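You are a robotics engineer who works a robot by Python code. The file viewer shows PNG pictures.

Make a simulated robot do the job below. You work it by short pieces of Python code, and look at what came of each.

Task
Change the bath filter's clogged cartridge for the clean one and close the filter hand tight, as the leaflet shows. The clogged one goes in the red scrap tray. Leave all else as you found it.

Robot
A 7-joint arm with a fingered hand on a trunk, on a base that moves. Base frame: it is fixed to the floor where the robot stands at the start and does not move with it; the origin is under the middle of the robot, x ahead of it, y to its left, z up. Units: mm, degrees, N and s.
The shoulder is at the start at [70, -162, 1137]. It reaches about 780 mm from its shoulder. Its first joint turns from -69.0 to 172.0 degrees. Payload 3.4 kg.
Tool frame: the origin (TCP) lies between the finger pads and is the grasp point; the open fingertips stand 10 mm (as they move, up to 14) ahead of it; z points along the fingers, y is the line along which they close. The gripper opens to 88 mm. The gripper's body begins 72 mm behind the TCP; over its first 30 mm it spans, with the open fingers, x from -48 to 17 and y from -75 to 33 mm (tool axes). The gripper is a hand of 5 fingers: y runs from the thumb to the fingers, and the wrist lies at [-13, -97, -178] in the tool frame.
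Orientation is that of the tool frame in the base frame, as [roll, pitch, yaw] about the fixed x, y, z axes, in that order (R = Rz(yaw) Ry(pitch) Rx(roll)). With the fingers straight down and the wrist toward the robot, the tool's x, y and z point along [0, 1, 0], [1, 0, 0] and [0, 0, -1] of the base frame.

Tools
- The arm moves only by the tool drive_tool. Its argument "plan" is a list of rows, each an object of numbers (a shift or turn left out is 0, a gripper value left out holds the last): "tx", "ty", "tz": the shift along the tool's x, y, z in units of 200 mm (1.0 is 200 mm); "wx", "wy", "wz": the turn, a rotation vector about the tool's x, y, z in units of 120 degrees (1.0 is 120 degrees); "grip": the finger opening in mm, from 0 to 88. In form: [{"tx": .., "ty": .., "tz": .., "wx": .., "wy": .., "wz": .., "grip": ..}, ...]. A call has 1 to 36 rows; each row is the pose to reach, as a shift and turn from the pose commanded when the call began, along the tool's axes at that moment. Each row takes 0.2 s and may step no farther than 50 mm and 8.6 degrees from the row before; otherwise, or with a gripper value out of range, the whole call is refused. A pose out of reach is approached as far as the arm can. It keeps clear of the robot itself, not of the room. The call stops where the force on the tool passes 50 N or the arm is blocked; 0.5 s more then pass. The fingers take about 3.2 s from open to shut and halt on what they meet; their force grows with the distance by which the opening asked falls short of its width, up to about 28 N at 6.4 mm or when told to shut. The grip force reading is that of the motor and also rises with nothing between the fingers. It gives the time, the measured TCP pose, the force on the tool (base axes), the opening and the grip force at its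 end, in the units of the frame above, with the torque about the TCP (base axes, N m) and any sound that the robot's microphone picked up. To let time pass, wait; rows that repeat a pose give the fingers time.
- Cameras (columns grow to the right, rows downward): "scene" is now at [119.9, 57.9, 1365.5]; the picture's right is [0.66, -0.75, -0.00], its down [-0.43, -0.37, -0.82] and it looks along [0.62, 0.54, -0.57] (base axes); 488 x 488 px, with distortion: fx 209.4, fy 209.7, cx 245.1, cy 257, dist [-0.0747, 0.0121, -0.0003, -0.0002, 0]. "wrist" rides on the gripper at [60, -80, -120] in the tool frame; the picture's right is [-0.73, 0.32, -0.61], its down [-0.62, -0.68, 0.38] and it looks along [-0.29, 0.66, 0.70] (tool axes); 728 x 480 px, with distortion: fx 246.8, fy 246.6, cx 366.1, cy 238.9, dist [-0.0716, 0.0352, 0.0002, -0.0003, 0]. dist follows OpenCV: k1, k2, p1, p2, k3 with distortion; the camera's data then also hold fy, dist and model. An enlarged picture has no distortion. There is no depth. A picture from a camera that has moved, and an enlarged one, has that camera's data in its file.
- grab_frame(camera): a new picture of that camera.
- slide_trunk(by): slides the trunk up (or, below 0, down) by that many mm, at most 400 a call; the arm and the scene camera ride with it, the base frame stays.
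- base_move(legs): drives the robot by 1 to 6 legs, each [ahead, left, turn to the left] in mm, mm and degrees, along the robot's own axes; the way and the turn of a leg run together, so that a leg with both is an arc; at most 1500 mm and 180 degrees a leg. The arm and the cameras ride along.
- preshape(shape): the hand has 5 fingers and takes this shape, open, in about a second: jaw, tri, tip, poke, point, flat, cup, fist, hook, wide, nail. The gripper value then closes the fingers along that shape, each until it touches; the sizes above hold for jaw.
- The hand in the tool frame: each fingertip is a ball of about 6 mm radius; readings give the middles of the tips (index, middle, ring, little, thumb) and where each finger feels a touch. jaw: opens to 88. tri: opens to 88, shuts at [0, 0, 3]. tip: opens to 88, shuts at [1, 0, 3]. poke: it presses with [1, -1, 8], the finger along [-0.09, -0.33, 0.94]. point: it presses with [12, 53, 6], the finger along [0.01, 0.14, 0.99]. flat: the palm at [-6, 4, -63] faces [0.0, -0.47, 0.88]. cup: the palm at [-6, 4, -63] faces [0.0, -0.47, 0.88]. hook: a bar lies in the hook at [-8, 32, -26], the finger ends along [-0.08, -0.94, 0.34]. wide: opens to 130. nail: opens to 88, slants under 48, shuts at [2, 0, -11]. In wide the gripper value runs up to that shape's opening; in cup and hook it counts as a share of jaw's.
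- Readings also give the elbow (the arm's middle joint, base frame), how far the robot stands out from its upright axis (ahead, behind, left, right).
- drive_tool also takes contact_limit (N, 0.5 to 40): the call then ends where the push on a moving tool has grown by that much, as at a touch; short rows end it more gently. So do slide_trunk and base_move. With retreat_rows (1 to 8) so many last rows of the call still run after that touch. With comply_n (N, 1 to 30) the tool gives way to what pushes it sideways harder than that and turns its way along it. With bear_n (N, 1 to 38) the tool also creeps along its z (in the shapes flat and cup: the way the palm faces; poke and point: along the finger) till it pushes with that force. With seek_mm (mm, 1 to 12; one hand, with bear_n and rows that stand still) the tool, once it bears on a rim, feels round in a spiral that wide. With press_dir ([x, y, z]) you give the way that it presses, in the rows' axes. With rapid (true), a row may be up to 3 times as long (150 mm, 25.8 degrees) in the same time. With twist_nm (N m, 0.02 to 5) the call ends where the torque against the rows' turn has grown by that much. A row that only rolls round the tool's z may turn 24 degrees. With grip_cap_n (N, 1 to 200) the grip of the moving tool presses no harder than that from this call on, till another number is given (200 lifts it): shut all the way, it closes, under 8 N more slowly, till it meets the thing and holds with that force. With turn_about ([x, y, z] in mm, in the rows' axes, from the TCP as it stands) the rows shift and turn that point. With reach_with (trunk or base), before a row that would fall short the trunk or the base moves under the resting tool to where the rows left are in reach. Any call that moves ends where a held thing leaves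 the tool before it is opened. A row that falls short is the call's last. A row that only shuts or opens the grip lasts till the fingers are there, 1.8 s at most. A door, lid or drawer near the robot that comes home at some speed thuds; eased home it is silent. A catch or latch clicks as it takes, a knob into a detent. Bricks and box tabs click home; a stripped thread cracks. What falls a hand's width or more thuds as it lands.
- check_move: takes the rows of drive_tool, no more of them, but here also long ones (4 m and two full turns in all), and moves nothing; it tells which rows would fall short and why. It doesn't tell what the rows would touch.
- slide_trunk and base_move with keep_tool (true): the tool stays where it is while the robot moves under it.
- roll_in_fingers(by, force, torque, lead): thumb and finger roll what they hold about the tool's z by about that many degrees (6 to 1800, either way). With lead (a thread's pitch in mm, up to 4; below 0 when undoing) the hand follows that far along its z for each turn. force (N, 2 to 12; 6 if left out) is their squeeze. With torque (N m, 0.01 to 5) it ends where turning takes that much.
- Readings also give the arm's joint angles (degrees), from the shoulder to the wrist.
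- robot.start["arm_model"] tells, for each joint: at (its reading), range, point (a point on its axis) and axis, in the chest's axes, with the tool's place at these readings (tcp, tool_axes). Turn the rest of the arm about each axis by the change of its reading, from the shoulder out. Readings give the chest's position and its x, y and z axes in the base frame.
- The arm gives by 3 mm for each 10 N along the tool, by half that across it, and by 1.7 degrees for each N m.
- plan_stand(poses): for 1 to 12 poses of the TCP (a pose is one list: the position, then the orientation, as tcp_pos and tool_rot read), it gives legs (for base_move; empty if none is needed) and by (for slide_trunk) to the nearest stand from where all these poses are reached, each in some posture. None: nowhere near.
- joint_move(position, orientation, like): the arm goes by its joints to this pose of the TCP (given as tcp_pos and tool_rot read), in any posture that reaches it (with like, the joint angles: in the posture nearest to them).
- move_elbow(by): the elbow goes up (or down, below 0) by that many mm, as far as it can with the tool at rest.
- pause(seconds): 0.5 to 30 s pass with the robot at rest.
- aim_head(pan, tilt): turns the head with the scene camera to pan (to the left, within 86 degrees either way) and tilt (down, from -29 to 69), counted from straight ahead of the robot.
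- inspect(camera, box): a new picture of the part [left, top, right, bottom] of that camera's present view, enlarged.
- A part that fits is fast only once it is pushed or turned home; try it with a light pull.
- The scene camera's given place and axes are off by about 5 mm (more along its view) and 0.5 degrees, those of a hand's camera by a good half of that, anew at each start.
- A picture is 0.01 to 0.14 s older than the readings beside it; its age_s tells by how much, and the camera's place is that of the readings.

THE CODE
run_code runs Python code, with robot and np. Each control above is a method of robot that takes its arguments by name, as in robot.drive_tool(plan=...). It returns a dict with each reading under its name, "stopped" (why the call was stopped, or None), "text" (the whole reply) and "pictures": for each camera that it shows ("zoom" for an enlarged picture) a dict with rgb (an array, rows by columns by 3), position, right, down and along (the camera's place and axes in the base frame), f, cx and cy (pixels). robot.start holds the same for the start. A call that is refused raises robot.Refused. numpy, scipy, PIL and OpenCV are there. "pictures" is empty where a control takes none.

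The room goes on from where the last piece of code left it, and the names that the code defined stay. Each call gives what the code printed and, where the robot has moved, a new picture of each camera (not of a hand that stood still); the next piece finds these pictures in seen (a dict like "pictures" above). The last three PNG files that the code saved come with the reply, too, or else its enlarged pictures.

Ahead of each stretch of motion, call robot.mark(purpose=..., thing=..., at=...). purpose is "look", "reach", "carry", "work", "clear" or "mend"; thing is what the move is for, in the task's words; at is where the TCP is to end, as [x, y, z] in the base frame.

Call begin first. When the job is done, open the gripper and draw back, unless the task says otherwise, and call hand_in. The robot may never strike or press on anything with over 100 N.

Request:
begin()

```text
The code runs in /workdir/runs/start0.
time_s: 0.0
tcp_pos: [587.8, -161.3, 1138.3]
tool_rot: [-179.8, 0.0, 90.0]
force: [-0.6, -0.1, 0.0]
ft_torque: [-0.01, 0.03, 0.0]
width: 87.6
finger_force: 0.0
shape: jaw
fingertips: [[4.9, 49.4, 2.5], [-9.4, 49.9, 3.0], [-22.5, 49.4, -0.3], [-36.0, 47.2, -15.5], [0.2, -50.2, 0.3]]
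joint angles: [112.6, 40.3, -89.3, 86.2, 79.5, -80.8, 46.7]
elbow: [305.7, -341.2, 1234.6]
trunk travel left (down, up): [-624.0, 316.0]
robot x, y, heading: [-4.0, 3.6, 0.1]
stands out: [652.0, 261.0, 261.0, 407.0]
chest position: [1.6, -2.2, 1137.0]
chest axes: [[1.0, 0.0, -0.001], [0.0, 1.0, 0.0016], [0.001, -0.0016, 1.0]]
head pan, tilt: [41.2, 34.7]
at 0 s; pictures: scene, wrist
```

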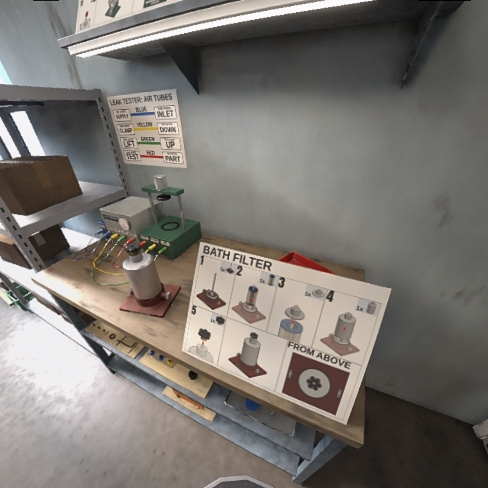

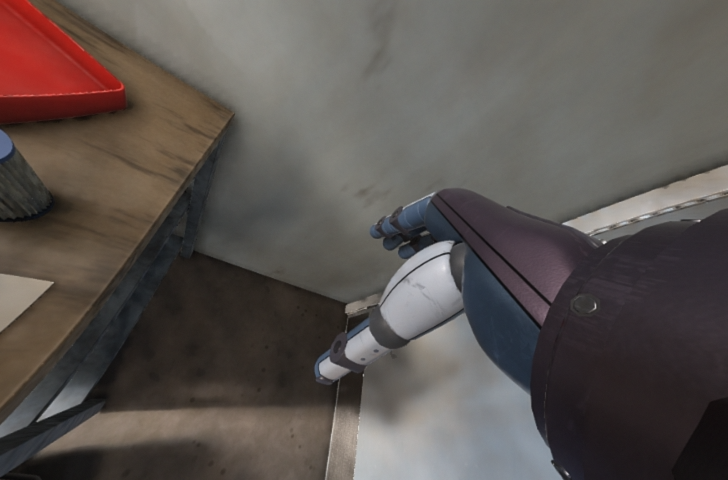

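```python
from PIL import Image
import cv2
print({k:v for k,v in robot.start.items() if k not in('pictures','text')})
def sv(p,n):
    Image.fromarray(p['rgb']).save(n)
r=robot.inspect(camera='scene',box=[175,230,400,435]); z=r['pictures']['zoom']; sv(z,'a.png'); print(r['text'])
r=robot.inspect(camera='scene',box=[100,225,200,325]); z=r['pictures']['zoom']; sv(z,'b.png'); print(r['text'])
print({k:v for k,v in z.items() if k!='rgb'})
print({k:v for k,v in robot.start['pictures']['scene'].items() if k!='rgb'})
```

```text
{'stopped': None, 'time_s': 0.0, 'tcp_pos': [587.8, -161.3, 1138.3], 'tool_rot': [-179.8, 0.0, 90.0], 'force': [-0.6, -0.1, 0.0], 'ft_torque': [-0.01, 0.03, 0.0], 'width': 87.6, 'finger_force': 0.0, 'shape': 'jaw', 'fingertips': [[4.9, 49.4, 2.5], [-9.4, 49.9, 3.0], [-22.5, 49.4, -0.3], [-36.0, 47.2, -15.5], [0.2, -50.2, 0.3]], 'joint angles': [112.6, 40.3, -89.3, 86.2, 79.5, -80.8, 46.7], 'elbow': [305.7, -341.2, 1234.6], 'trunk travel left (down, up)': [-624.0, 316.0], 'robot x, y, heading': [-4.0, 3.6, 0.1], 'stands out': [652.0, 261.0, 261.0, 407.0], 'chest position': [1.6, -2.2, 1137.0], 'chest axes': [[1.0, 0.0, -0.001], [0.0, 1.0, 0.0016], [0.001, -0.0016, 1.0]], 'head pan, tilt': [41.2, 34.7], 'arm_model': {'at': [112.6, 40.27, -89.26, 86.17, 79.52, -80.82, 46.68], 'range': [[-66.0, 170.0], [-23.0, 147.0], [-147.0, 147.0], [2.0, 144.0], [-164.0, 164.0], [-81.0, 81.0], [-172.0, 172.0]], 'point': [[68.9, -93.3, 0.2], [68.9, -159.8, 0.3], [134.1, -219.7, 27.7], [303.3, -337.6, 98.9], [375.4, -297.5, 130.1], [488.5, -169.9, 179.6], [521.6, -170.0, 135.7]], 'axis': [[0.0, -1.0, 0.0016], [0.3853, -0.0015, -0.9228], [0.7041, -0.646, 0.295], [-0.393, -0.0084, 0.9195], [0.6371, 0.7185, 0.2789], [0.5805, -0.6854, 0.4396], [0.6022, -0.0021, -0.7984]], 'slides':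 [False, False, False, False, False, False, False], 'tcp': [585.5, -157.8, 1.8], 'tool_axes': [[0.0005, 1.0, -0.0023], [1.0, -0.0005, 0.0004], [0.0004, -0.0023, -1.0]]}}
2.00 times; it has an f, cx and cy of its own
4.59 times; it has an f, cx and cy of its own
{'position': array([ 119.9,   57.9, 1365.5]), 'right': array([ 0.6587, -0.7524, -0.0018]), 'down': array([-0.4296, -0.3741, -0.8219]), 'along': array([ 0.6177,  0.5422, -0.5697]), 'f': 961.8, 'cx': 696.0, 'cy': 156.9, 'age_s': 0.044}
{'position': array([ 119.9,   57.9, 1365.5]), 'right': array([ 0.6587, -0.7524, -0.0018]), 'down': array([-0.4296, -0.3741, -0.8219]), 'along': array([ 0.6177,  0.5422, -0.5697]), 'f': 209.4, 'cx': 245.1, 'cy': 257.0, 'fy': 209.7, 'dist': array([-0.0747,  0.0121, -0.0003, -0.0002,  0.    ]), 'model': 'radial', 'age_s': 0.044}
at 0 s; pictures: a.png, b.png
```

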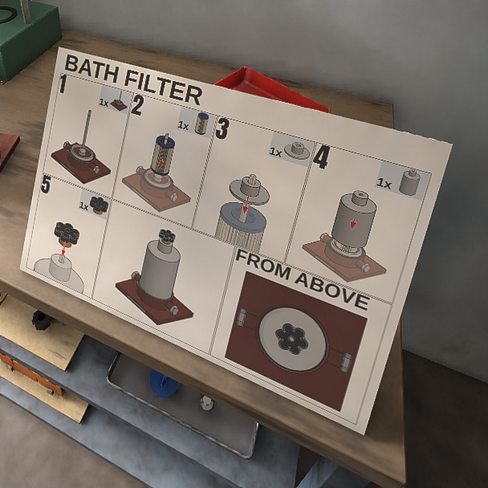

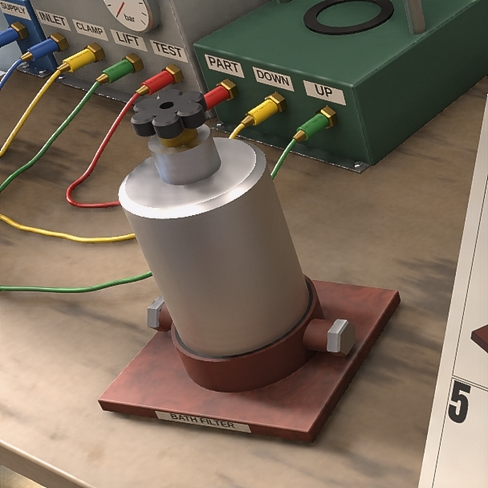

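```python
ims=[]
for b in [[192,252,238,312],[228,260,280,324],[268,272,328,338],[318,288,385,358],[180,305,228,365],[218,320,285,385]]:
    r=robot.inspect(camera='scene',box=b); z=r['pictures']['zoom']; ims.append(z['rgb']); print(z['rgb'].shape,r['text'])
Image.fromarray(np.hstack(ims[:2])).save('a.png')
Image.fromarray(np.hstack(ims[2:4])).save('b.png')
Image.fromarray(np.hstack(ims[4:])).save('c.png')
```

```text
(488, 488, 3) 8.06 times; it has an f, cx and cy of its own
(488, 488, 3) 7.55 times; it has an f, cx and cy of its own
(488, 488, 3) 7.20 times; it has an f, cx and cy of its own
(488, 488, 3) 6.51 times; it has an f, cx and cy of its own
(488, 488, 3) 7.78 times; it has an f, cx and cy of its own
(488, 488, 3) 7.06 times; it has an f, cx and cy of its own
at 0 s; pictures: a.png, b.png, c.png
```

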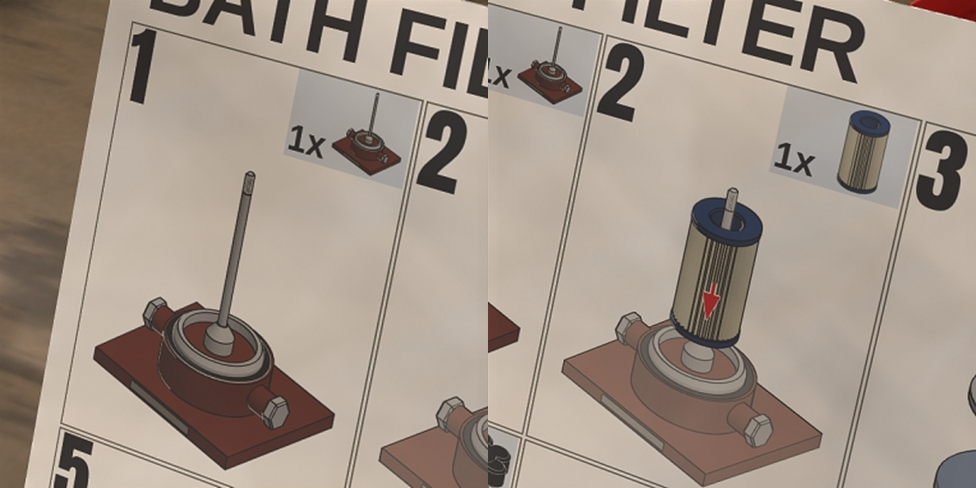

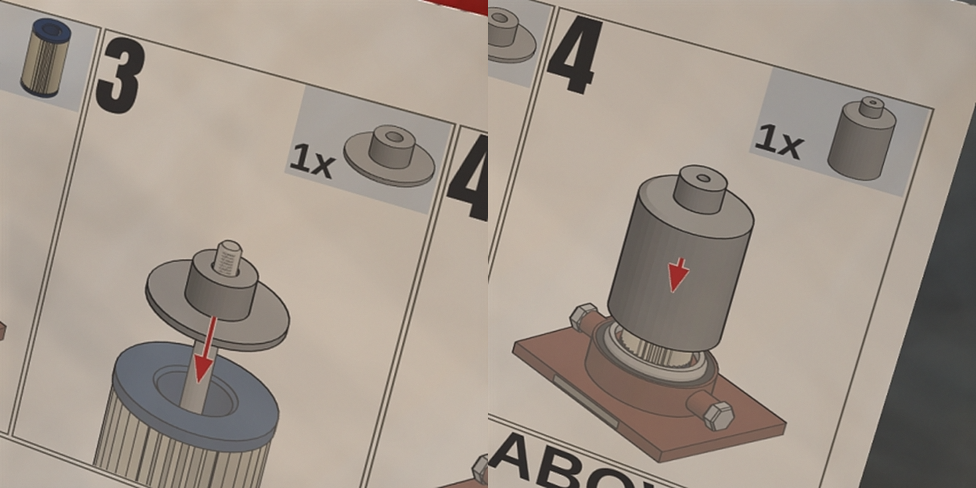

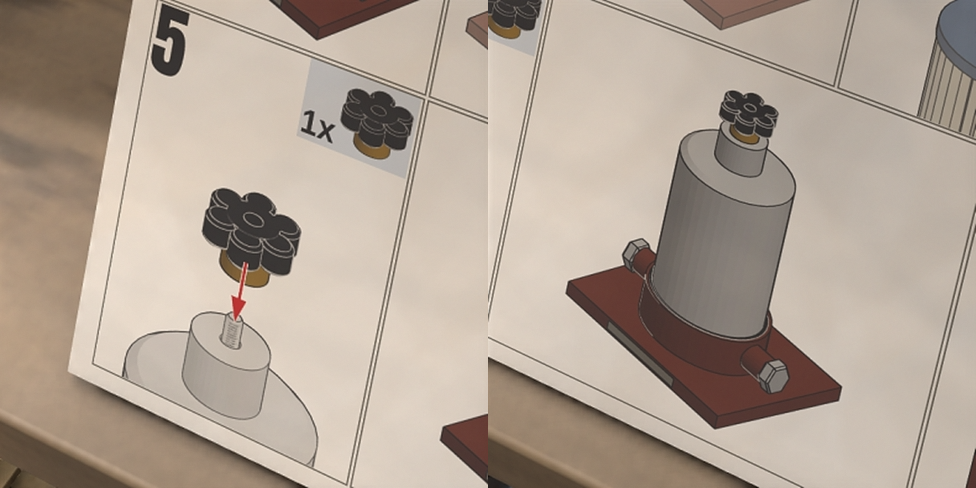

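```python
from scipy.spatial.transform import Rotation as Rot
def ray(p,u,v):
    if 'dist' in p:
        K=np.array([[p['f'],0,p['cx']],[0,p.get('fy',p['f']),p['cy']],[0,0,1.]])
        x,y=cv2.undistortPointsIter(np.array([[[u,v]]],float),K,np.array(p['dist'],float),None,None,(3,100,1e-9))[0,0]
    else:
        x=(u-p['cx'])/p['f']; y=(v-p['cy'])/p.get('fy',p['f'])
    d=x*np.array(p['right'])+y*np.array(p['down'])+np.array(p['along'])
    return np.array(p['position'],float),d/np.linalg.norm(d)
def onz(p,u,v,z):
    o,d=ray(p,u,v); return o+d*(z-o[2])/d[2]
def proj(p,P):
    P=np.atleast_2d(P)-np.array(p['position'])
    x=P@np.array(p['right']);y=P@np.array(p['down']);z=P@np.array(p['along'])
    x=x/z;y=y/z
    if 'dist' in p:
        k1,k2,p1,p2,k3=p['dist']; r2=x*x+y*y; f=1+k1*r2+k2*r2*r2+k3*r2**3
        x,y=x*f+2*p1*x*y+p2*(r2+2*x*x), y*f+p1*(r2+2*y*y)+2*p2*x*y
    return np.stack([p['f']*x+p['cx'],p.get('fy',p['f'])*y+p['cy']],1)
def tri(rays):
    A=np.zeros((3,3));b=np.zeros(3)
    for o,d in rays:
        M=np.eye(3)-np.outer(d,d);A+=M;b+=M@o
    P=np.linalg.solve(A,b)
    return P,[round(float(np.linalg.norm(np.cross(P-o,d))),1) for o,d in rays]
def zoom(cam,box):
    return robot.inspect(camera=cam,box=[int(b) for b in box])['pictures']['zoom']
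np.set_printoptions(precision=1,suppress=True)
S0=robot.start['pictures']['scene'];W0=robot.start['pictures']['wrist']
print({k:v for k,v in W0.items() if k!='rgb'})
zw=zoom('wrist',[0,0,260,260]); sv(zw,'a.png')
zs=zoom('scene',[270,230,400,360]); sv(zs,'b.png')
Image.fromarray(cv2.resize(S0['rgb'],None,fx=2,fy=2,interpolation=cv2.INTER_CUBIC)).save('c.png')
```

```text
{'position': array([ 508.3, -100.7, 1256.8]), 'right': array([ 0.3, -0.7,  0.6]), 'down': array([-0.7, -0.6, -0.4]), 'along': array([ 0.7, -0.3, -0.7]), 'f': 246.8, 'cx': 366.1, 'cy': 238.9, 'fy': 246.6, 'dist': array([-0.1,  0. ,  0. , -0. ,  0. ]), 'model': 'radial', 'age_s': 0.035}
at 0 s; pictures: a.png, b.png, c.png
```

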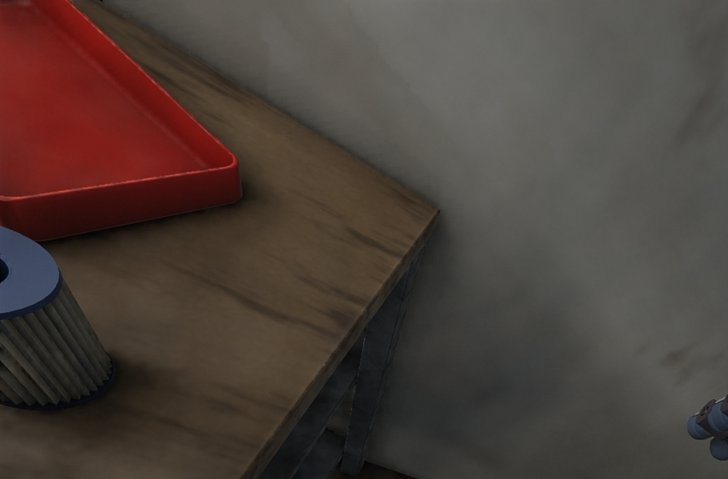

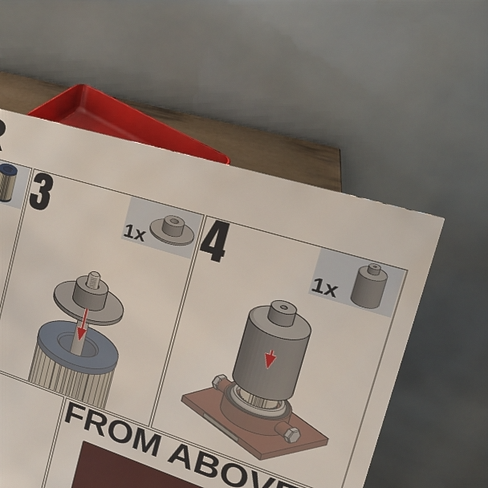

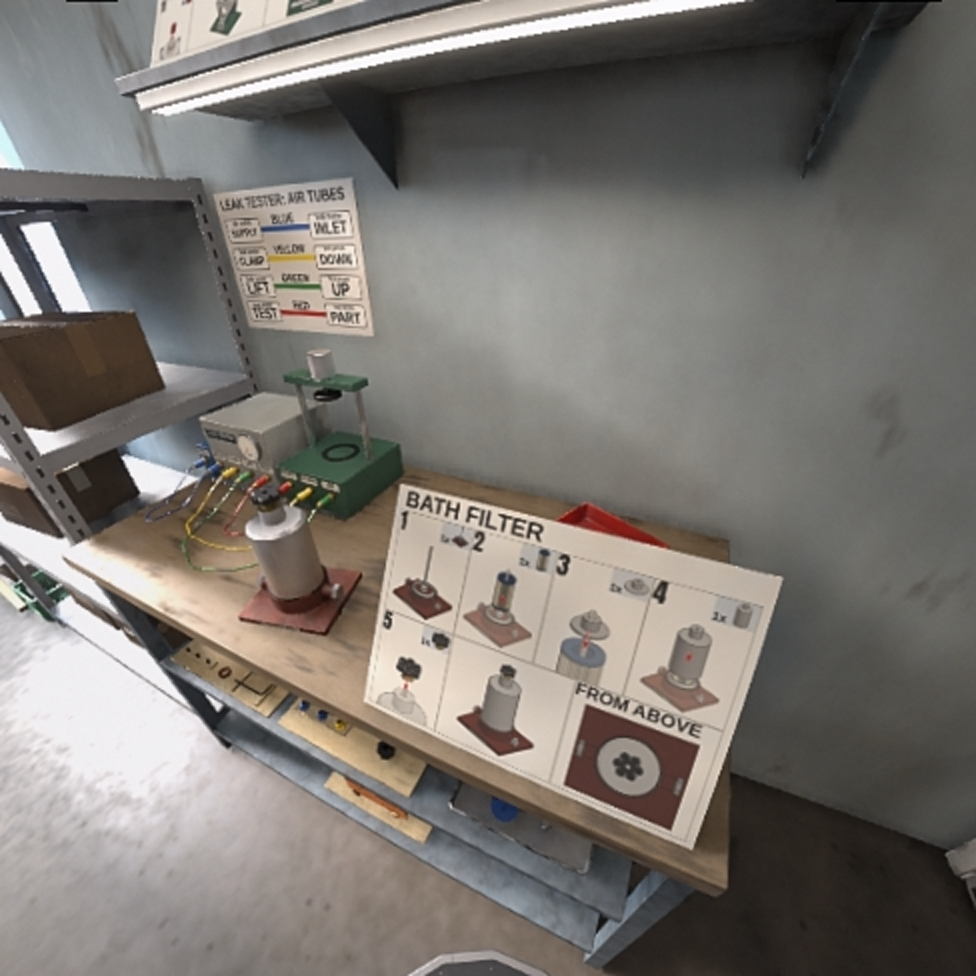

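```python
P,e=tri([ray(zw,440,209),ray(zs,341,148)]);print(P,e)
print(tri([ray(zw,234,158),ray(zs,229,157)]))
print(tri([ray(W0,53,282),ray(S0,693/2,848/2)]))
zb=P[2]
for n,(u,v) in dict(near=(724,888),left=(64,556),lf1=(364,700),lf2=(693,848),b1=(240,618),b2=(325,633),b3=(362,573),g1=(343,519),g2=(403,474)).items(): print(n,onz(S0,u/2-.25,v/2-.25,zb))
print('cart',onz(zw,116,370,zb),onz(zw,40,410,zb),'tray',onz(zw,241,200,zb),onz(zw,35,240,zb))
```

```text
[931.8 121.2 843.4] [4.4, 4.4]
(array([778.8, 199.8, 883.4]), [3.2, 3.2])
(array([485.4,  23. , 734.5]), [81.3, 81.3])
near [349.8 -46.8 843.4]
left [  -1.  1115.7  843.4]
lf1 [241.9 394.  843.4]
lf2 [363.9  -9.3 843.4]
b1 [188.  669.6 843.4]
b2 [268.3 536.  843.4]
b3 [389.1 608.9 843.4]
g1 [461.9 785.9 843.4]
g2 [675.3 843.3 843.4]
cart [610.  116.3 843.4] [569.4 115.1 843.4] tray [774.4 193.  843.4] [651.7 209.6 843.4]
at 0 s; pictures: none, as the robot has not moved
```

```python
th=np.radians(16.8);A=np.array([np.cos(th),np.sin(th),0]);L=np.array([-np.sin(th),np.cos(th),0]);Z=np.array([0,0,1.])
def al(P): return np.array([P@A,P@L,P[2]])
def xyz(a,l,z): return a*A+l*L+z*Z
P,e=tri([ray(W0,53,282),ray(S0,782/2,577/2)]);print(P,al(P),e)
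print(al(onz(S0,401/2,485/2,P[2])))
print('tray',al(onz(zs,85,85,883)),al(onz(zs,229,157,883)),al(onz(zw,8,198,883)))
# filter
zf=zoom('scene',[100,225,200,325])
cs=[onz(zf,u,v,855) for u,v in [(98,401),(311,434),(399,291)]]
print(cs,np.linalg.norm(cs[0]-cs[1]),np.linalg.norm(cs[2]-cs[1]))
c=(cs[0]+cs[2])/2;print(c,al(c))
o,d=ray(zf,167,104); t=((c-o)[:2]@d[:2])/(d[:2]@d[:2]);print(o+t*d)
for zc in (925,935,945,955): print(zc,al(onz(zw,60,280,zc)),al(onz(zw,0,318,zc)),al(onz(zw,0,226,zc)))
print(al(onz(zw,116,370,845)),al(onz(zw,40,410,845)))
```

```text
[ 533.4    1.1 1065.7] [ 510.9 -153.1 1065.7] [35.1, 35.1]
[ 538.7  343.5 1065.7]
tray [882.1 136.2 883. ] [808.8 -32.8 883. ] [682.1  10.6 883. ]
[array([185., 659., 855.]), array([265.8, 523.9, 855. ]), array([384.5, 597.3, 855. ])] 157.3451194245884 139.5339383084045
[284.8 628.1 855. ] [454.1 519.  855. ]
[ 283.   628.6 1059.6]
925 [623.1 -57.3 925. ] [592.  -55.5 925. ] [639.4 -26.  925. ]
935 [618.2 -62.9 935. ] [587.9 -61.2 935. ] [633.9 -32.5 935. ]
945 [613.2 -68.5 945. ] [583.9 -66.8 945. ] [628.4 -39.1 945. ]
955 [608.2 -74.1 955. ] [579.8 -72.5 955. ] [622.9 -45.6 955. ]
[616.9 -65.7 845. ] [577.9 -55.1 845. ]
at 0 s; pictures: 012_zoom.png
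```

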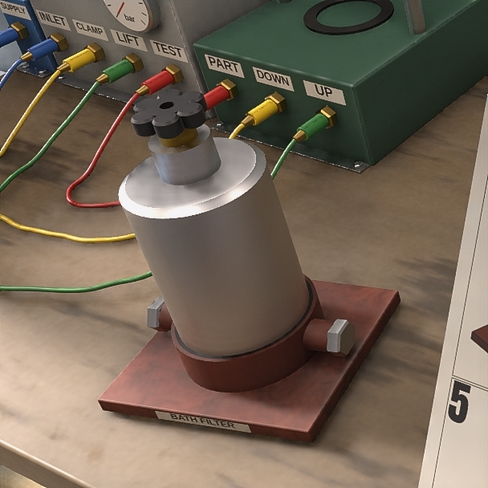

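```python
def onl(p,u,v,l):
    o,d=ray(p,u,v); return o+d*(l-o@L)/(d@L)
print(al(onl(S0,401/2,485/2,307)),al(onl(S0,782/2,577/2,-114)))
print(al(onz(W0,53,282,845)),al(onz(W0,0,333,845)),al(onz(W0,0,274,845)))
print(al(onz(W0,234,114,845)),al(onz(W0,0,407,845)))
sv(zoom('wrist',[0,200,200,480]),'a.png')
sv(zoom('scene',[60,300,330,488]),'b.png')
```

```text
[ 492.7  307.  1099.6] [ 497.7 -114.  1100.4]
[ 528.4 -115.6  845. ] [ 478.3 -116.6  845. ] [527.9 -84.6 845. ]
[ 914.7 -156.4  845. ] [ 424.6 -153.5  845. ]
at 0 s; pictures: a.png, b.png
```

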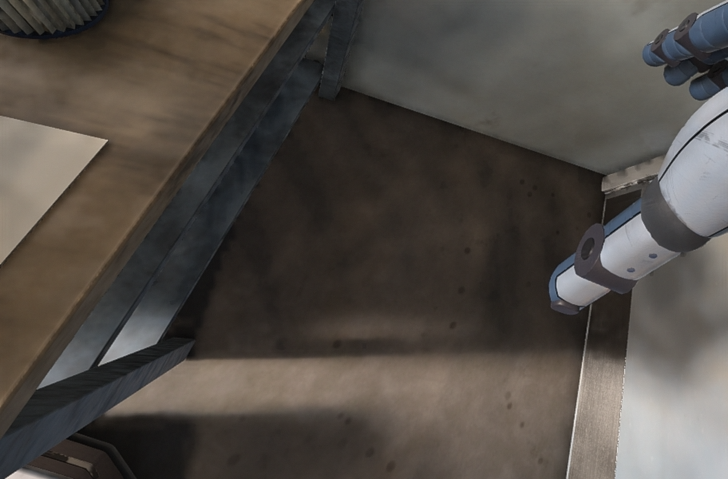

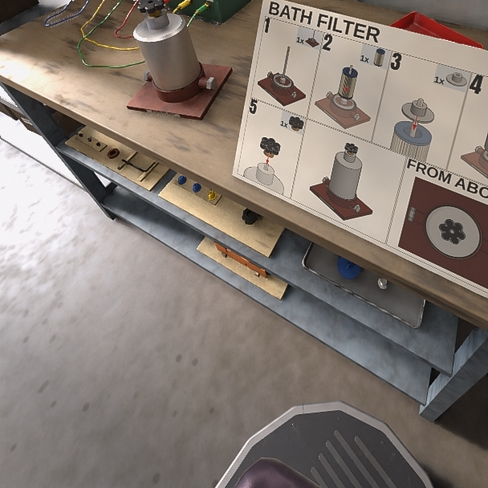

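```python
from scipy.optimize import least_squares
AM=robot.start['arm_model'];q0=np.array(AM['at']);RNG=np.array(AM['range']);PT=np.array(AM['point']);AX=np.array(AM['axis']);AX/=np.linalg.norm(AX,axis=1)[:,None]
def fk(q):
    R=np.eye(3);t=np.zeros(3);pts=[]
    for i in range(7):
        pts.append(R@PT[i]+t)
        Ri=cv2.Rodrigues(AX[i]*np.radians(q[i]-q0[i]))[0]
        t=R@(PT[i]-Ri@PT[i])+t;R=R@Ri
    return R@np.array(AM['tcp'])+t,R@np.array(AM['tool_axes']).T,np.array(pts)
def Rz(d): return Rot.from_euler('z',d,degrees=True).as_matrix()
RD=np.array([[0,1,0],[1,0,0],[0,0,-1.]]).T
def down(yaw,tilt=0):  # yaw: heading of tool y ; tilt about tool x
    return Rz(yaw)@RD@Rot.from_euler('x',tilt,degrees=True).as_matrix()
def ik(P,R,stand,qi=None):
    x,y,h,zc=stand;Rc=Rz(h);p=Rc.T@(P-np.array([x,y,zc]));Rt=Rc.T@R
    qi=q0 if qi is None else qi
    mid=RNG.mean(1);hw=(RNG[:,1]-RNG[:,0])/2
    def f(q):
        a,b,_=fk(q)
        return np.r_[a-p,300*cv2.Rodrigues(b.T@Rt)[0].ravel(),1.0*((q-mid)/hw)**3]
    s=least_squares(f,np.clip(qi,RNG[:,0]+.1,RNG[:,1]-.1),bounds=(RNG[:,0],RNG[:,1]),max_nfev=80)
    pts=fk(s.x)[2]@Rc.T+np.array([x,y,zc])
    return s.x,np.linalg.norm(s.fun[:6]),pts
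F=np.array([284,628,0.])
for l in (450,550,650):
  for zc in (1300,1400):
    b=xyz(0,l,0);st=(b[0],b[1],16.8,zc)
    for yaw in (17,50,80):
      for z in (865,1050,1230):
        q,e,pts=ik(F+z*Z,down(yaw),st);print(l,zc,yaw,z,q.round(),round(e,1),al(pts[3]).round())
```

```text
450 1300 17 865 [  65.    8. -113.   91.   24.  -73.  108.] 0.0 [ 346.  272. 1161.]
450 1300 17 1050 [ 108.    4. -125.  112.   57.  -67.  121.] 0.0 [ 368.  295. 1383.]
450 1300 17 1230 [ 135.    8. -117.  110.   89.  -63.  100.] 0.0 [ 297.  272. 1510.]
450 1300 50 865 [  65.   17. -110.   93.   22.  -49.   75.] 0.0 [ 339.  225. 1162.]
450 1300 50 1050 [  91.   21. -107.  114.   47.  -60.   75.] 0.0 [ 367.  203. 1299.]
450 1300 50 1230 [ 120.   22. -103.  112.   83.  -58.   64.] 0.0 [ 328.  201. 1445.]
450 1300 80 865 [ 59.  21. -98.  86.  51. -34.  15.] 0.0 [ 323.  205. 1144.]
450 1300 80 1050 [ 80.  27. -92. 108.  66. -51.  23.] 0.0 [ 352.  174. 1251.]
450 1300 80 1230 [111.  27. -95. 105.  98. -54.  18.] 0.0 [ 340.  177. 1402.]
450 1400 17 865 [ 44.   5. -99.  67.   7. -61.  95.] 0.0 [ 280.  291. 1173.]
450 1400 17 1050 [  88.    4. -124.  104.   40.  -71.  120.] 0.0 [ 378.  290. 1375.]
450 1400 17 1230 [ 120.    6. -120.  114.   70.  -65.  114.] 0.0 [ 343.  283. 1545.]
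450 1400 50 865 [ 36.  12. -81.  70.  13. -40.  46.] 0.0 [ 254.  253. 1154.]
450 1400 50 1050 [  77.   19. -110.  106.   32.  -56.   77.] 0.0 [ 359.  212. 1324.]
450 1400 50 1230 [ 98.  23. -97. 116.  60. -66.  69.] 0.0 [ 362.  195. 1437.]
450 1400 80 865 [ 47.  13. -95.  61.  61. -23.  -7.] 0.0 [ 293.  251. 1189.]
450 1400 80 1050 [ 69.  25. -97.  99.  56. -42.  21.] 0.0 [ 341.  186. 1293.]
450 1400 80 1230 [ 94.  27. -94. 109.  79. -52.  24.] 0.0 [ 356.  173. 1420.]
550 1300 17 865 [  57.   28. -101.  102.   15.  -72.   95.] 0.0 [ 304.  268. 1139.]
550 1300 17 1050 [ 107.   24. -126.  125.   47.  -68.  115.] 0.0 [ 353.  285. 1369.]
550 1300 17 1230 [ 135.   28. -119.  122.   82.  -65.   94.] 0.0 [ 281.  269. 1492.]
550 1300 50 865 [ 52.  36. -92. 101.  23. -47.  54.] 0.0 [ 278.  231. 1135.]
550 1300 50 1050 [  87.   42. -102.  123.   48.  -58.   62.] 0.0 [ 318.  206. 1281.]
550 1300 50 1230 [ 121.   41. -104.  121.   85.  -59.   52.] 0.0 [ 289.  209. 1423.]
550 1300 80 865 [  61.   36. -102.   92.   61.  -27.    3.] 0.0 [ 300.  231. 1168.]
550 1300 80 1050 [ 81.  45. -94. 114.  75. -47.   9.] 0.0 [ 306.  193. 1262.]
550 1300 80 1230 [110.  44. -94. 112. 104. -57.   5.] 0.0 [ 297.  197. 1382.]
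550 1400 17 865 [ 37.  22. -87.  80.   1. -58.  86.] 0.0 [ 249.  300. 1164.]
550 1400 17 1050 [  84.   26. -121.  115.   30.  -72.  112.] 0.0 [ 355.  277. 1357.]
550 1400 17 1230 [ 121.   25. -124.  127.   62.  -65.  109.] 0.0 [ 325.  280. 1537.]
550 1400 50 865 [ 40.  28. -89.  79.  16. -33.  51.] 0.0 [ 255.  271. 1182.]
550 1400 50 1050 [  74.   39. -106.  114.   31.  -51.   65.] 0.0 [ 314.  218. 1320.]
550 1400 50 1230 [ 104.   42. -105.  125.   63.  -57.   61.] 0.0 [ 313.  206. 1453.]
550 1400 80 865 [  52.   26. -104.   69.   79.  -15.  -21.] 0.0 [ 291.  278. 1216.]
550 1400 80 1050 [ 65.  42. -92. 105.  64. -41.   5.] 0.0 [ 295.  206. 1295.]
550 1400 80 1230 [ 86.  45. -84. 116.  84. -58.   9.] 0.0 [ 307.  191. 1389.]
650 1300 17 865 [  58.   45. -104.  107.   13.  -60.   93.] 0.0 [ 269.  293. 1169.]
650 1300 17 1050 [  98.   50. -117.  130.   41.  -69.   94.] 0.0 [ 287.  270. 1318.]
650 1300 17 1230 [ 134.   49. -119.  127.   79.  -69.   79.] 0.0 [ 239.  274. 1445.]
650 1300 50 865 [ 42.  50. -78. 102.  33. -38.  34.] 0.0 [ 220.  271. 1141.]
650 1300 50 1050 [ 76.  61. -89. 124.  56. -54.  39.] 0.0 [ 240.  235. 1259.]
650 1300 50 1230 [ 118.   59. -101.  122.   90.  -61.   33.] 0.0 [ 232.  239. 1382.]
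650 1300 80 865 [ 55.  49. -91.  91.  83. -28. -29.] 0.0 [ 251.  274. 1172.]
650 1300 80 1050 [ 82.  60. -94. 113.  90. -45. -14.] 0.0 [ 246.  237. 1273.]
650 1300 80 1230 [111.  59. -95. 111. 112. -62. -12.] 0.0 [ 241.  240. 1364.]
650 1400 17 865 [ 29.  36. -75.  85.   2. -49.  76.] 0.0 [ 207.  333. 1171.]
650 1400 17 1050 [  70.   49. -103.  120.   24.  -68.   90.] 0.0 [ 275.  273. 1317.]
650 1400 17 1230 [ 116.   50. -120.  132.   57.  -68.   90.] 0.0 [ 271.  270. 1485.]
650 1400 50 865 [ 41.  40. -90.  80.  23. -21.  45.] 0.0 [ 236.  312. 1209.]
650 1400 50 1050 [ 60.  57. -89. 115.  41. -45.  41.] 0.0 [ 237.  248. 1304.]
650 1400 50 1230 [ 93.  62. -92. 126.  70. -58.  38.] 0.0 [ 241.  232. 1410.]
650 1400 80 865 [ 35.  37. -72.  68.  90. -31. -56.] 0.0 [ 229.  326. 1191.]
650 1400 80 1050 [ 70.  55. -98. 104.  83. -33. -18.] 0.0 [ 254.  251. 1329.]
650 1400 80 1230 [ 89.  61. -87. 115.  97. -55. -12.] 0.0 [ 243.  234. 1399.]
at 0 s; pictures: none, as the robot has not moved
```

```python
def ona(p,u,v,a):
    o,d=ray(p,u,v); return o+d*(a-o@A)/(d@A)
for aw in (925,945):
    b1=al(ona(S0,397/2,187/2,aw));b2=al(ona(S0,805/2,176/2,aw));print(b1,b2,al(ona(S0,398/2,95/2,aw)))
    print(al(onl(S0,325/2,90/2,b1[1])))
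    e=al(ona(S0,245/2,122/2,aw));print(e, al(onl(S0,122/2,95/2,e[1])), al(onl(S0,155/2,113/2,e[1]-50)))
sv(zoom('scene',[40,0,240,120]),'a.png')
for n,(u,v) in dict(t1=(186,560),t2=(215,570),t3=(255,566),t4=(150,520),t5=(310,515)).items(): print(n,al(onz(S0,u/2,v/2,847)))
```

```text
[ 925.   569.5 1441.5] [ 925.   -82.3 1442.8] [ 925.   551.1 1572.4]
[ 765.8  569.5 1550.8]
[ 925.   928.3 1575. ] [ 690.9  928.3 1577.2] [ 704.1  878.3 1551.1]
[ 945.   583.3 1443.4] [ 945.   -84.9 1444.7] [ 945.   564.5 1577.7]
[ 781.8  583.3 1555.5]
[ 945.   951.2 1580.3] [ 705.   951.2 1582.5] [ 719.4  901.2 1556.1]
t1 [426.2 805.3 847. ]
t2 [432.2 725.4 847. ]
t3 [473.7 663.8 847. ]
t4 [ 477.8 1015.1  847. ]
t5 [646.  690.2 847. ]
at 0 s; pictures: a.png
```

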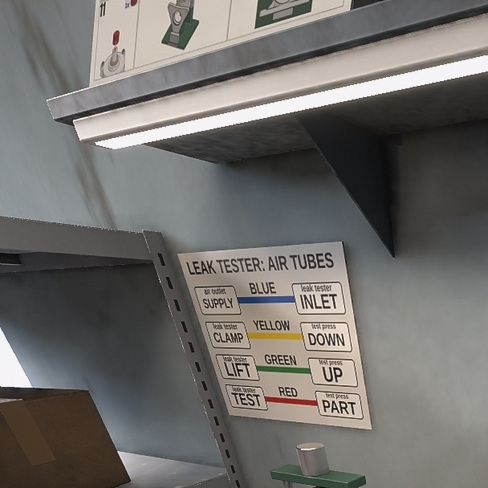

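```python
def show(r,keys=('stopped','time_s','tcp_pos','tool_rot','force','ft_torque','width','finger_force','joint angles','robot x, y, heading','chest position')):
    global last
    last=r
    print(r['text'])
robot.mark(purpose='reach',thing='bath filter knob',at=[284,628,1200])
r=robot.slide_trunk(by=200);print(r['stopped'],r['tcp_pos'])
S1=robot.grab_frame(camera='scene')['pictures']['scene'];W1=robot.grab_frame(camera='wrist')['pictures']['wrist']
u,v=proj(S1,F+950*Z)[0];ZF1=zoom('scene',[u-45,v-45,u+45,v+45])
u,v=proj(W1,xyz(605,-35,900))[0];print(u,v);ZC1=zoom('wrist',[max(0,u-60),v-40,max(0,u-60)+120,v+40])
r=robot.base_move(legs=[[-35,223,16.7]]);show(r)
sv(ZF1,'a.png');sv(ZC1,'b.png')
```

```text
None [587.7, -161.9, 1336.1]
48.10977367434151 243.12334425035027
time_s: 5.1
tcp_pos: [541.4, 232.4, 1337.5]
tool_rot: [-180.0, 0.1, 106.5]
force: [0.0, -0.4, 1.5]
ft_torque: [0.01, 0.0, 0.0]
width: 87.6
finger_force: 0.0
shape: jaw
fingertips: [[4.9, 49.4, 2.5], [-9.4, 49.9, 3.0], [-22.5, 49.4, -0.3], [-36.0, 47.2, -15.5], [0.2, -50.2, 0.3]]
joint angles: [112.5, 40.2, -89.2, 86.2, 79.5, -80.8, 46.8]
elbow: [325.0, -20.7, 1436.5]
trunk travel left (down, up): [-824.0, 116.0]
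robot x, y, heading: [-68.3, 219.6, 16.6]
stands out: [652.0, 261.0, 261.0, 405.0]
chest position: [-67.3, 219.0, 1336.9]
chest axes: [[0.9589, 0.2839, -0.0008], [-0.2839, 0.9589, 0.0005], [0.0009, -0.0002, 1.0]]
head pan, tilt: [41.2, 34.7]
at 5 s; pictures: scene, wrist, a.png, b.png
```

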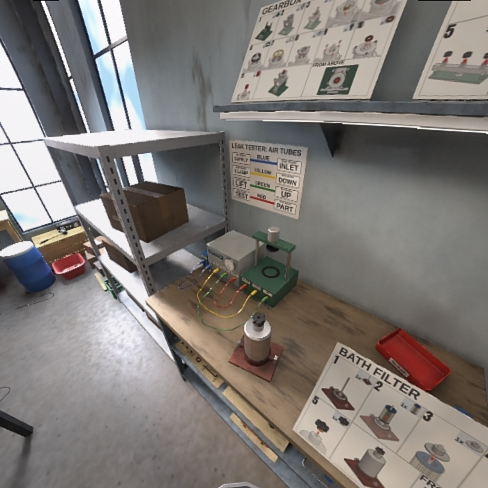

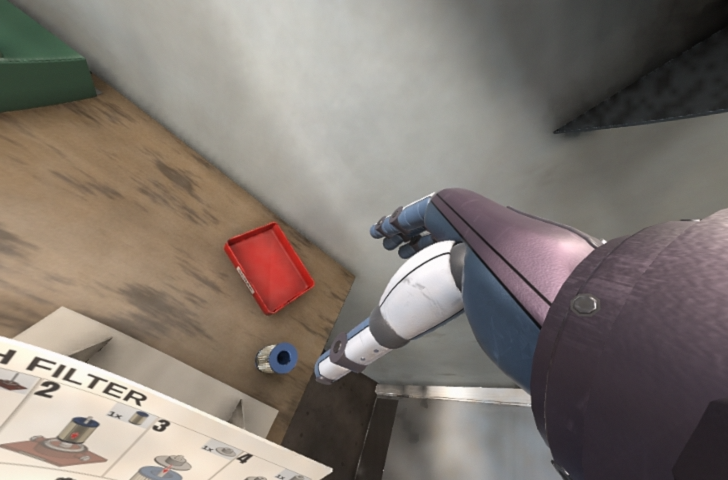

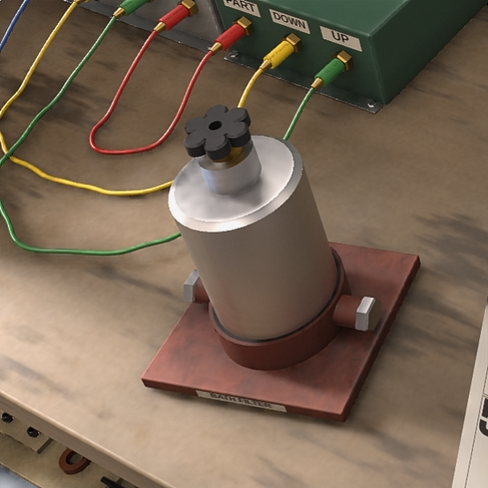

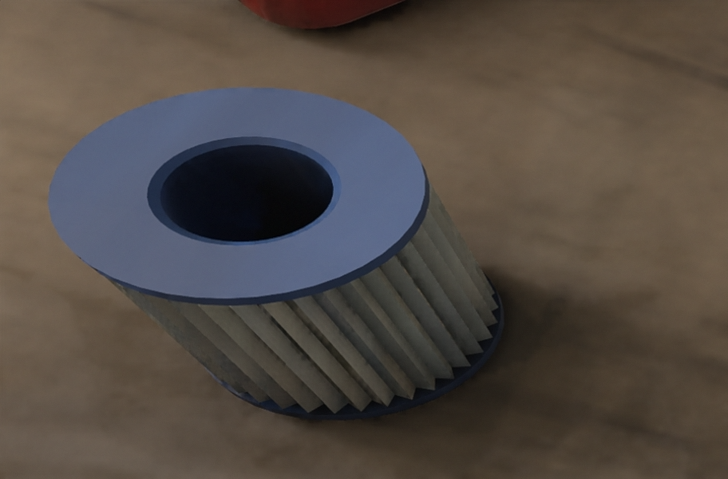

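```python
S2=seen['scene'];W2=seen['wrist']
ZC2=zoom('wrist',[230,325,330,391]);sv(ZC2,'a.png')
ZT2=zoom('wrist',[190,215,350,321]);sv(ZT2,'b.png')
ZF2=zoom('scene',[217,305,297,385]);sv(ZF2,'c.png')
```

```text
at 5 s; pictures: a.png, b.png, c.png
```

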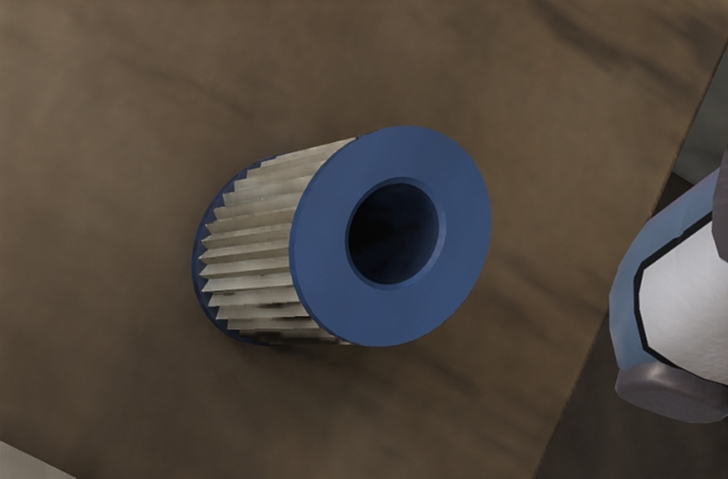

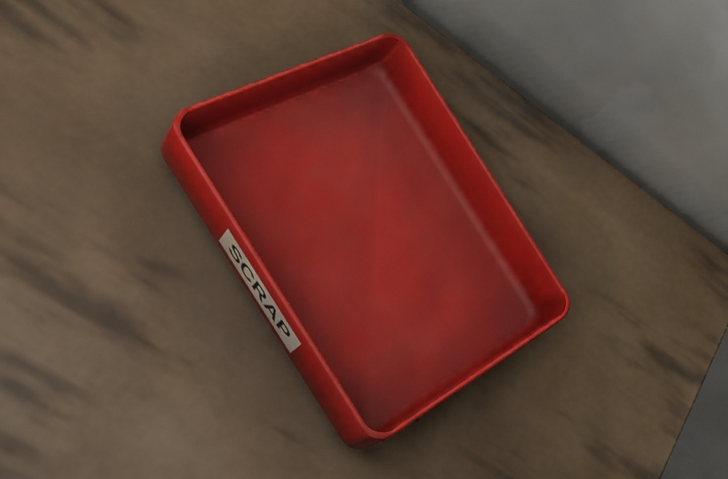

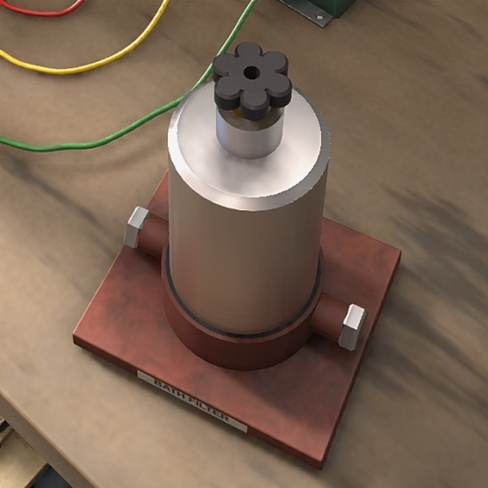

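```python
C,e=tri([ray(ZC1,245,190),ray(ZC2,395,234)]);print('cart',C,al(C),e)
print([round(np.linalg.norm(onz(ZC2,u,v,C[2])-C),1) for u,v in [(408,126),(491,215),(375,346),(295,255),(398,178),(438,225)]])
print([round(np.linalg.norm(onz(ZC1,u,v,C[2])-C),1) for u,v in [(49,195),(245,87),(426,185),(230,299),(334,188)]])
for zz in (840,845,850):print(zz,np.linalg.norm((onz(ZC2,192,265,zz)-C)[:2]),np.linalg.norm((onz(ZC1,330,420,zz)-C)[:2]))
T=[onz(ZT2,u,v,883) for u,v in [(172,110),(398,30),(574,310),(374,440)]]
for t in T:print(t,al(t))
K,e=tri([ray(zf,167,104),ray(ZF1,216,125),ray(ZF2,251,72)]);print('knob',K,al(K),e)
for pts in [[(98,401),(142,379),(73,335)],[(311,434),(346,414),(322,463)],[(399,291),(420,257),(402,252)]]:
    print(tri([ray(p,*q) for p,q in zip((zf,ZF1,ZF2),pts)]))
for u,v in [(249,41),(286,56),(290,89),(253,106),(215,92),(213,59)]:
    d=onz(ZF2,u,v,K[2])-K;print(np.linalg.norm(d),np.degrees(np.arctan2(d[1],d[0])))
def axisfit(p,u,v,c):
    o,d=ray(p,u,v); t=((c-o)[:2]@d[:2])/(d[:2]@d[:2]);Q=o+t*d;return round(np.linalg.norm((Q-c)[:2]),1),round(Q[2],1)
for n,(u,v) in dict(bl=(216,130),br=(283,130),hl=(168,140),hr=(331,140),btl=(216,108)).items():print(n,axisfit(ZF2,u,v,K))
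for n,(u,v) in dict(btl=(148,143),btr=(210,131),bbl=(160,170),bbr=(221,160),kl=(133,122),kr=(205,109),hl=(119,197),hr=(266,160)).items():print(n,axisfit(zf,u,v,K))
```

```text
cart [589.9 137.4 939.5] [604.4 -39.  939.5] [0.6, 0.6]
[np.float64(28.7), np.float64(28.9), np.float64(27.1), np.float64(27.1), np.float64(14.9), np.float64(13.0)]
[np.float64(27.8), np.float64(27.2), np.float64(28.0), np.float64(28.6), np.float64(13.2)]
840 26.928456461511523 29.13771788193296
845 28.262845357428166 30.606382012693448
850 29.597867582479275 32.11532998602176
[672.8 408.3 883. ] [762.1 196.4 883. ]
[803.9 389.1 883. ] [882.1 140.2 883. ]
[778.6 194.2 883. ] [801.5 -39.2 883. ]
[645.4 214.3 883. ] [679.8  18.6 883. ]
knob [ 287.1  639.1 1053.4] [ 459.6  528.9 1053.4] [1.1, 1.3, 0.8]
(array([187.8, 671.4, 844. ]), [1.4, 1.1, 1.0])
(array([271.4, 535.6, 841.3]), [1.9, 1.7, 0.4])
(array([389.8, 605.5, 846.1]), [1.2, 1.6, 1.0])
21.565804081218626 57.05500617695287
22.42711500750567 -1.5072308053693446
21.988061792500257 -58.75823448688786
20.300489632021687 -122.02718788777308
22.212258157748966 179.3302678068655
21.569876816827595 121.49715079330606
bl (np.float64(17.1), np.float64(1005.5))
br (np.float64(19.0), np.float64(1010.4))
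hl (np.float64(43.2), np.float64(998.5))
hr (np.float64(44.9), np.float64(1010.5))
btl (np.float64(17.5), np.float64(1024.1))
btl (np.float64(18.6), np.float64(1031.4))
btr (np.float64(16.7), np.float64(1027.7))
bbl (np.float64(17.9), np.float64(1010.4))
bbr (np.float64(17.3), np.float64(1004.8))
kl (np.float64(22.0), np.float64(1048.2))
kr (np.float64(18.2), np.float64(1043.9))
hl (np.float64(44.6), np.float64(1001.6))
hr (np.float64(43.2), np.float64(996.6))
at 5 s; pictures: none, as the robot has not moved
```

```python
robot.mark(purpose='reach',thing='bath filter knob',at=[287,639,1120])
r=robot.base_move(legs=[[0,360,0]]);print(r['stopped'])
r=robot.aim_head(pan=-10,tilt=55);show(r)
S3=robot.grab_frame(camera='scene')['pictures']['scene'];W3=robot.grab_frame(camera='wrist')['pictures']['wrist']
def zat(cam,P,w):
    p=robot.grab_frame(camera=cam)['pictures'][cam];u,v=proj(p,P)[0];H,W=p['rgb'].shape[:2];h=w*H/W
    u=np.clip(u,w/2,W-w/2);v=np.clip(v,h/2,H-h/2)
    return zoom(cam,[u-w/2,v-h/2,u+w/2,v+h/2])
ZF3=zat('scene',K-90*Z,84);sv(ZF3,'a.png')
ZW3=zat('wrist',K-40*Z,140);sv(ZW3,'b.png')
```

```text
None
time_s: 9.7
tcp_pos: [441.3, 573.1, 1336.6]
tool_rot: [-179.9, -0.1, 106.3]
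force: [-0.7, 0.1, 0.1]
ft_torque: [0.0, -0.01, 0.0]
width: 87.6
finger_force: 0.1
shape: jaw
fingertips: [[4.9, 49.4, 2.5], [-9.4, 49.9, 3.0], [-22.5, 49.4, -0.3], [-36.0, 47.2, -15.5], [0.2, -50.2, 0.3]]
joint angles: [112.5, 40.2, -89.2, 86.2, 79.5, -80.8, 46.7]
elbow: [220.2, 325.7, 1435.9]
trunk travel left (down, up): [-824.0, 116.0]
robot x, y, heading: [-169.2, 560.8, 16.6]
stands out: [652.0, 261.0, 261.0, 407.0]
chest position: [-166.8, 559.9, 1338.3]
chest axes: [[0.9593, 0.2824, -0.001], [-0.2824, 0.9593, 0.0016], [0.0014, -0.0013, 1.0]]
head pan, tilt: [-9.9, 54.9]
at 10 s; pictures: scene, wrist, a.png, b.png
```

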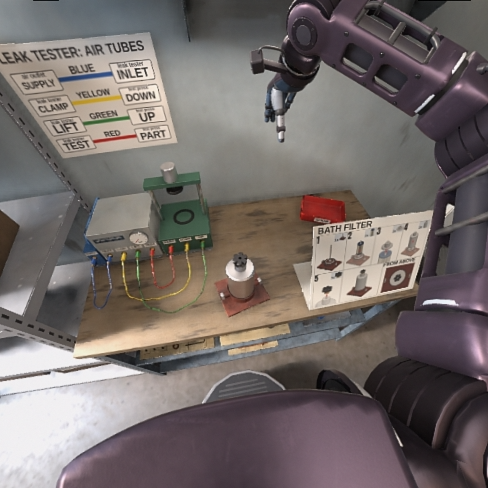

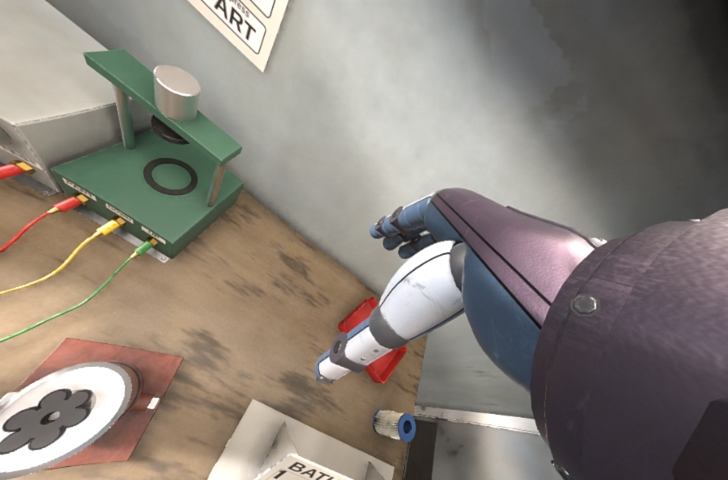

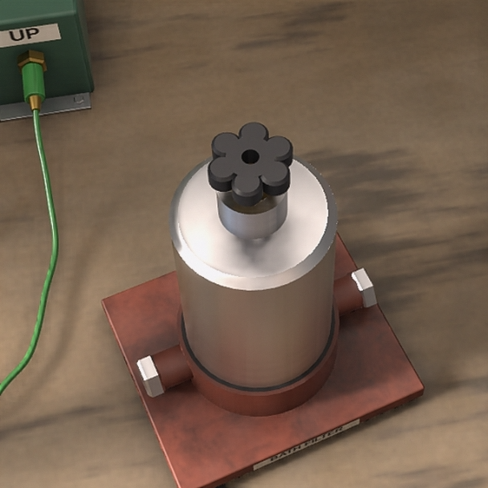

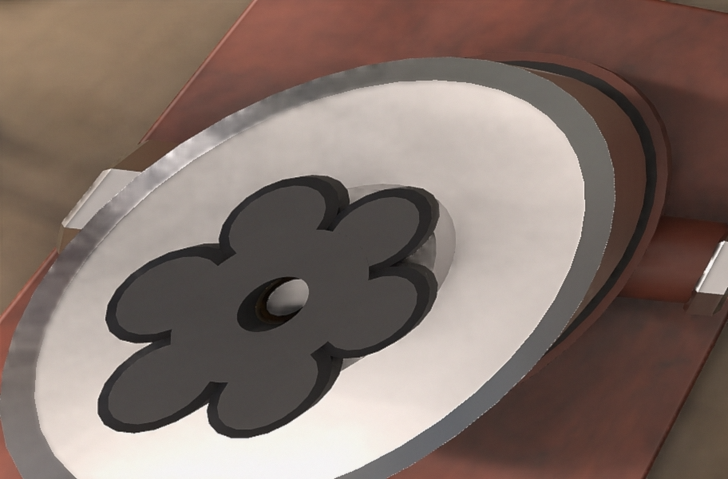

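```python
print(tri([ray(ZF3,250,156),ray(ZW3,273,304)]))
print(tri([ray(ZF3,250,156),ray(zf,167,104),ray(ZF1,216,125),ray(ZF2,251,72)]))
print(onz(ZF3,250,156,1053),onz(ZW3,273,304,1053))
def pose(r): return np.array(r['tcp_pos'],float),Rot.from_euler('xyz',r['tool_rot'],degrees=True).as_matrix()
cmd=list(pose(last))
def mkrows(wps,step=40,rstep=7.5,start=None,blend=0,ease=True):
    """wps: list of (P,R,grip or None); a flowing path through them"""
    P0,R0=cmd if start is None else start
    Ps=[P0];Rs=[Rot.from_matrix(R0)];Gs=[None]
    for P,R,g in wps:
        Pa,Ra=Ps[-1],Rs[-1];Rb=Ra if R is None else Rot.from_matrix(R);rv=(Ra.inv()*Rb).as_rotvec()
        n=max(1,int(np.ceil(40*max(np.linalg.norm(P-Pa)/step,np.degrees(np.linalg.norm(rv))/rstep))))
        for i in range(1,n+1):
            Ps.append(Pa+(P-Pa)*i/n);Rs.append(Ra*Rot.from_rotvec(rv*i/n));Gs.append(g)
    Ps=np.array(Ps);N=len(Ps)-1
    if blend:
        w=int(40*blend/step);Q=Ps.copy()
        for i in range(N+1):
            k=min(w,i,N-i);Q[i]=Ps[i-k:i+k+1].mean(0)
        Ps=Q
    n=max(1,int(np.ceil(N/40)))
    wts=np.ones(n)
    if ease and n>=2: wts=np.r_[.55,np.ones(n-1),.45]
    idx=np.round(np.cumsum(wts)/wts.sum()*N).astype(int)
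    rows=[]
    for i in idx:
        t=R0.T@(Ps[i]-P0)/200;w=np.degrees((Rot.from_matrix(R0).inv()*Rs[i]).as_rotvec())/120
        d=dict(tx=float(t[0]),ty=float(t[1]),tz=float(t[2]),wx=float(w[0]),wy=float(w[1]),wz=float(w[2]))
        if Gs[i] is not None:d['grip']=float(Gs[i])
        rows.append(d)
    return rows,[Ps[-1],Rs[-1].as_matrix()]
def brief(r):
    global last
    last=r
    skip=('elbow','trunk travel','stands out','chest','head pan','robot x')
    print(' | '.join(l for l in r['text'].split('\n') if not l.startswith(skip)))
def go(wps,step=40,rstep=7.5,blend=0,hold=0,ease=True,**kw):
    global cmd
    rows,end=mkrows(wps,step,rstep,blend=blend,ease=ease);rows+= [dict(rows[-1])]*hold
    r=robot.drive_tool(plan=rows,**kw);brief(r)
    P,R=pose(r)
    if r['stopped'] or np.linalg.norm(P-end[0])>5 or 'bear_n' in kw or 'comply_n' in kw:
        print('resync; stopped:',r['stopped'],P-end[0]);cmd=[P,R]
    else: cmd=end;print('err',P-end[0])
    return r
def chk(wps,**kw):
    rows,_=mkrows(wps,**kw);print(len(rows),robot.check_move(plan=rows)['text'])
chk([(K+60*Z,down(89),64),(K-8*Z,None,None)])
st=(-167,560,16.5,1338)
for yaw in (29,59,89,119,149):
    for z in (1045,1220):
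        q,e,pts=ik(np.r_[K[:2],z],down(yaw),st);print(yaw,z,q.round(),round(e,1),al(pts[3]).round())
```

```text
(array([ 282.8,  634. , 1058.4]), [0.5, 0.5])
(array([ 285.7,  635.9, 1055.7]), [1.4, 0.7, 1.3, 2.1])
[ 286.5  635.1 1053. ] [ 281.9  633.8 1053. ]
13 every row is in reach
fingertips at the last pose, as now bent (base frame): [[281.0, 689.0, 1045.0], [295.0, 690.0, 1044.0], [309.0, 689.0, 1047.0], [322.0, 687.0, 1063.0], [285.0, 590.0, 1046.0]]
29 1045 [  87.   38. -113.  122.   35.  -66.   90.] 0.0 [ 328.  254. 1316.]
29 1220 [ 121.   38. -114.  126.   70.  -63.   82.] 0.0 [ 296.  252. 1464.]
59 1045 [ 78.  46. -99. 117.  49. -48.  43.] 0.0 [ 297.  219. 1285.]
59 1220 [ 108.   47. -100.  121.   81.  -56.   37.] 0.0 [ 289.  215. 1405.]
89 1045 [ 75.  46. -93. 106.  85. -43. -15.] 0.0 [ 296.  221. 1277.]
89 1220 [101.  47. -93. 110. 106. -56. -12.] 0.0 [ 295.  215. 1383.]
119 1045 [ 77.  39. -94.  92. 113. -56. -62.] 0.0 [ 319.  248. 1281.]
119 1220 [103.  41. -98.  96. 129. -66. -55.] 0.0 [ 316.  243. 1392.]
149 1045 [  85.   29. -106.   78.  129.  -71.  -96.] 0.0 [ 351.  297. 1308.]
149 1220 [ 109.   30. -110.   82.  146.  -81.  -90.] 0.0 [ 338.  293. 1423.]
at 10 s; pictures: scene, wrist
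```

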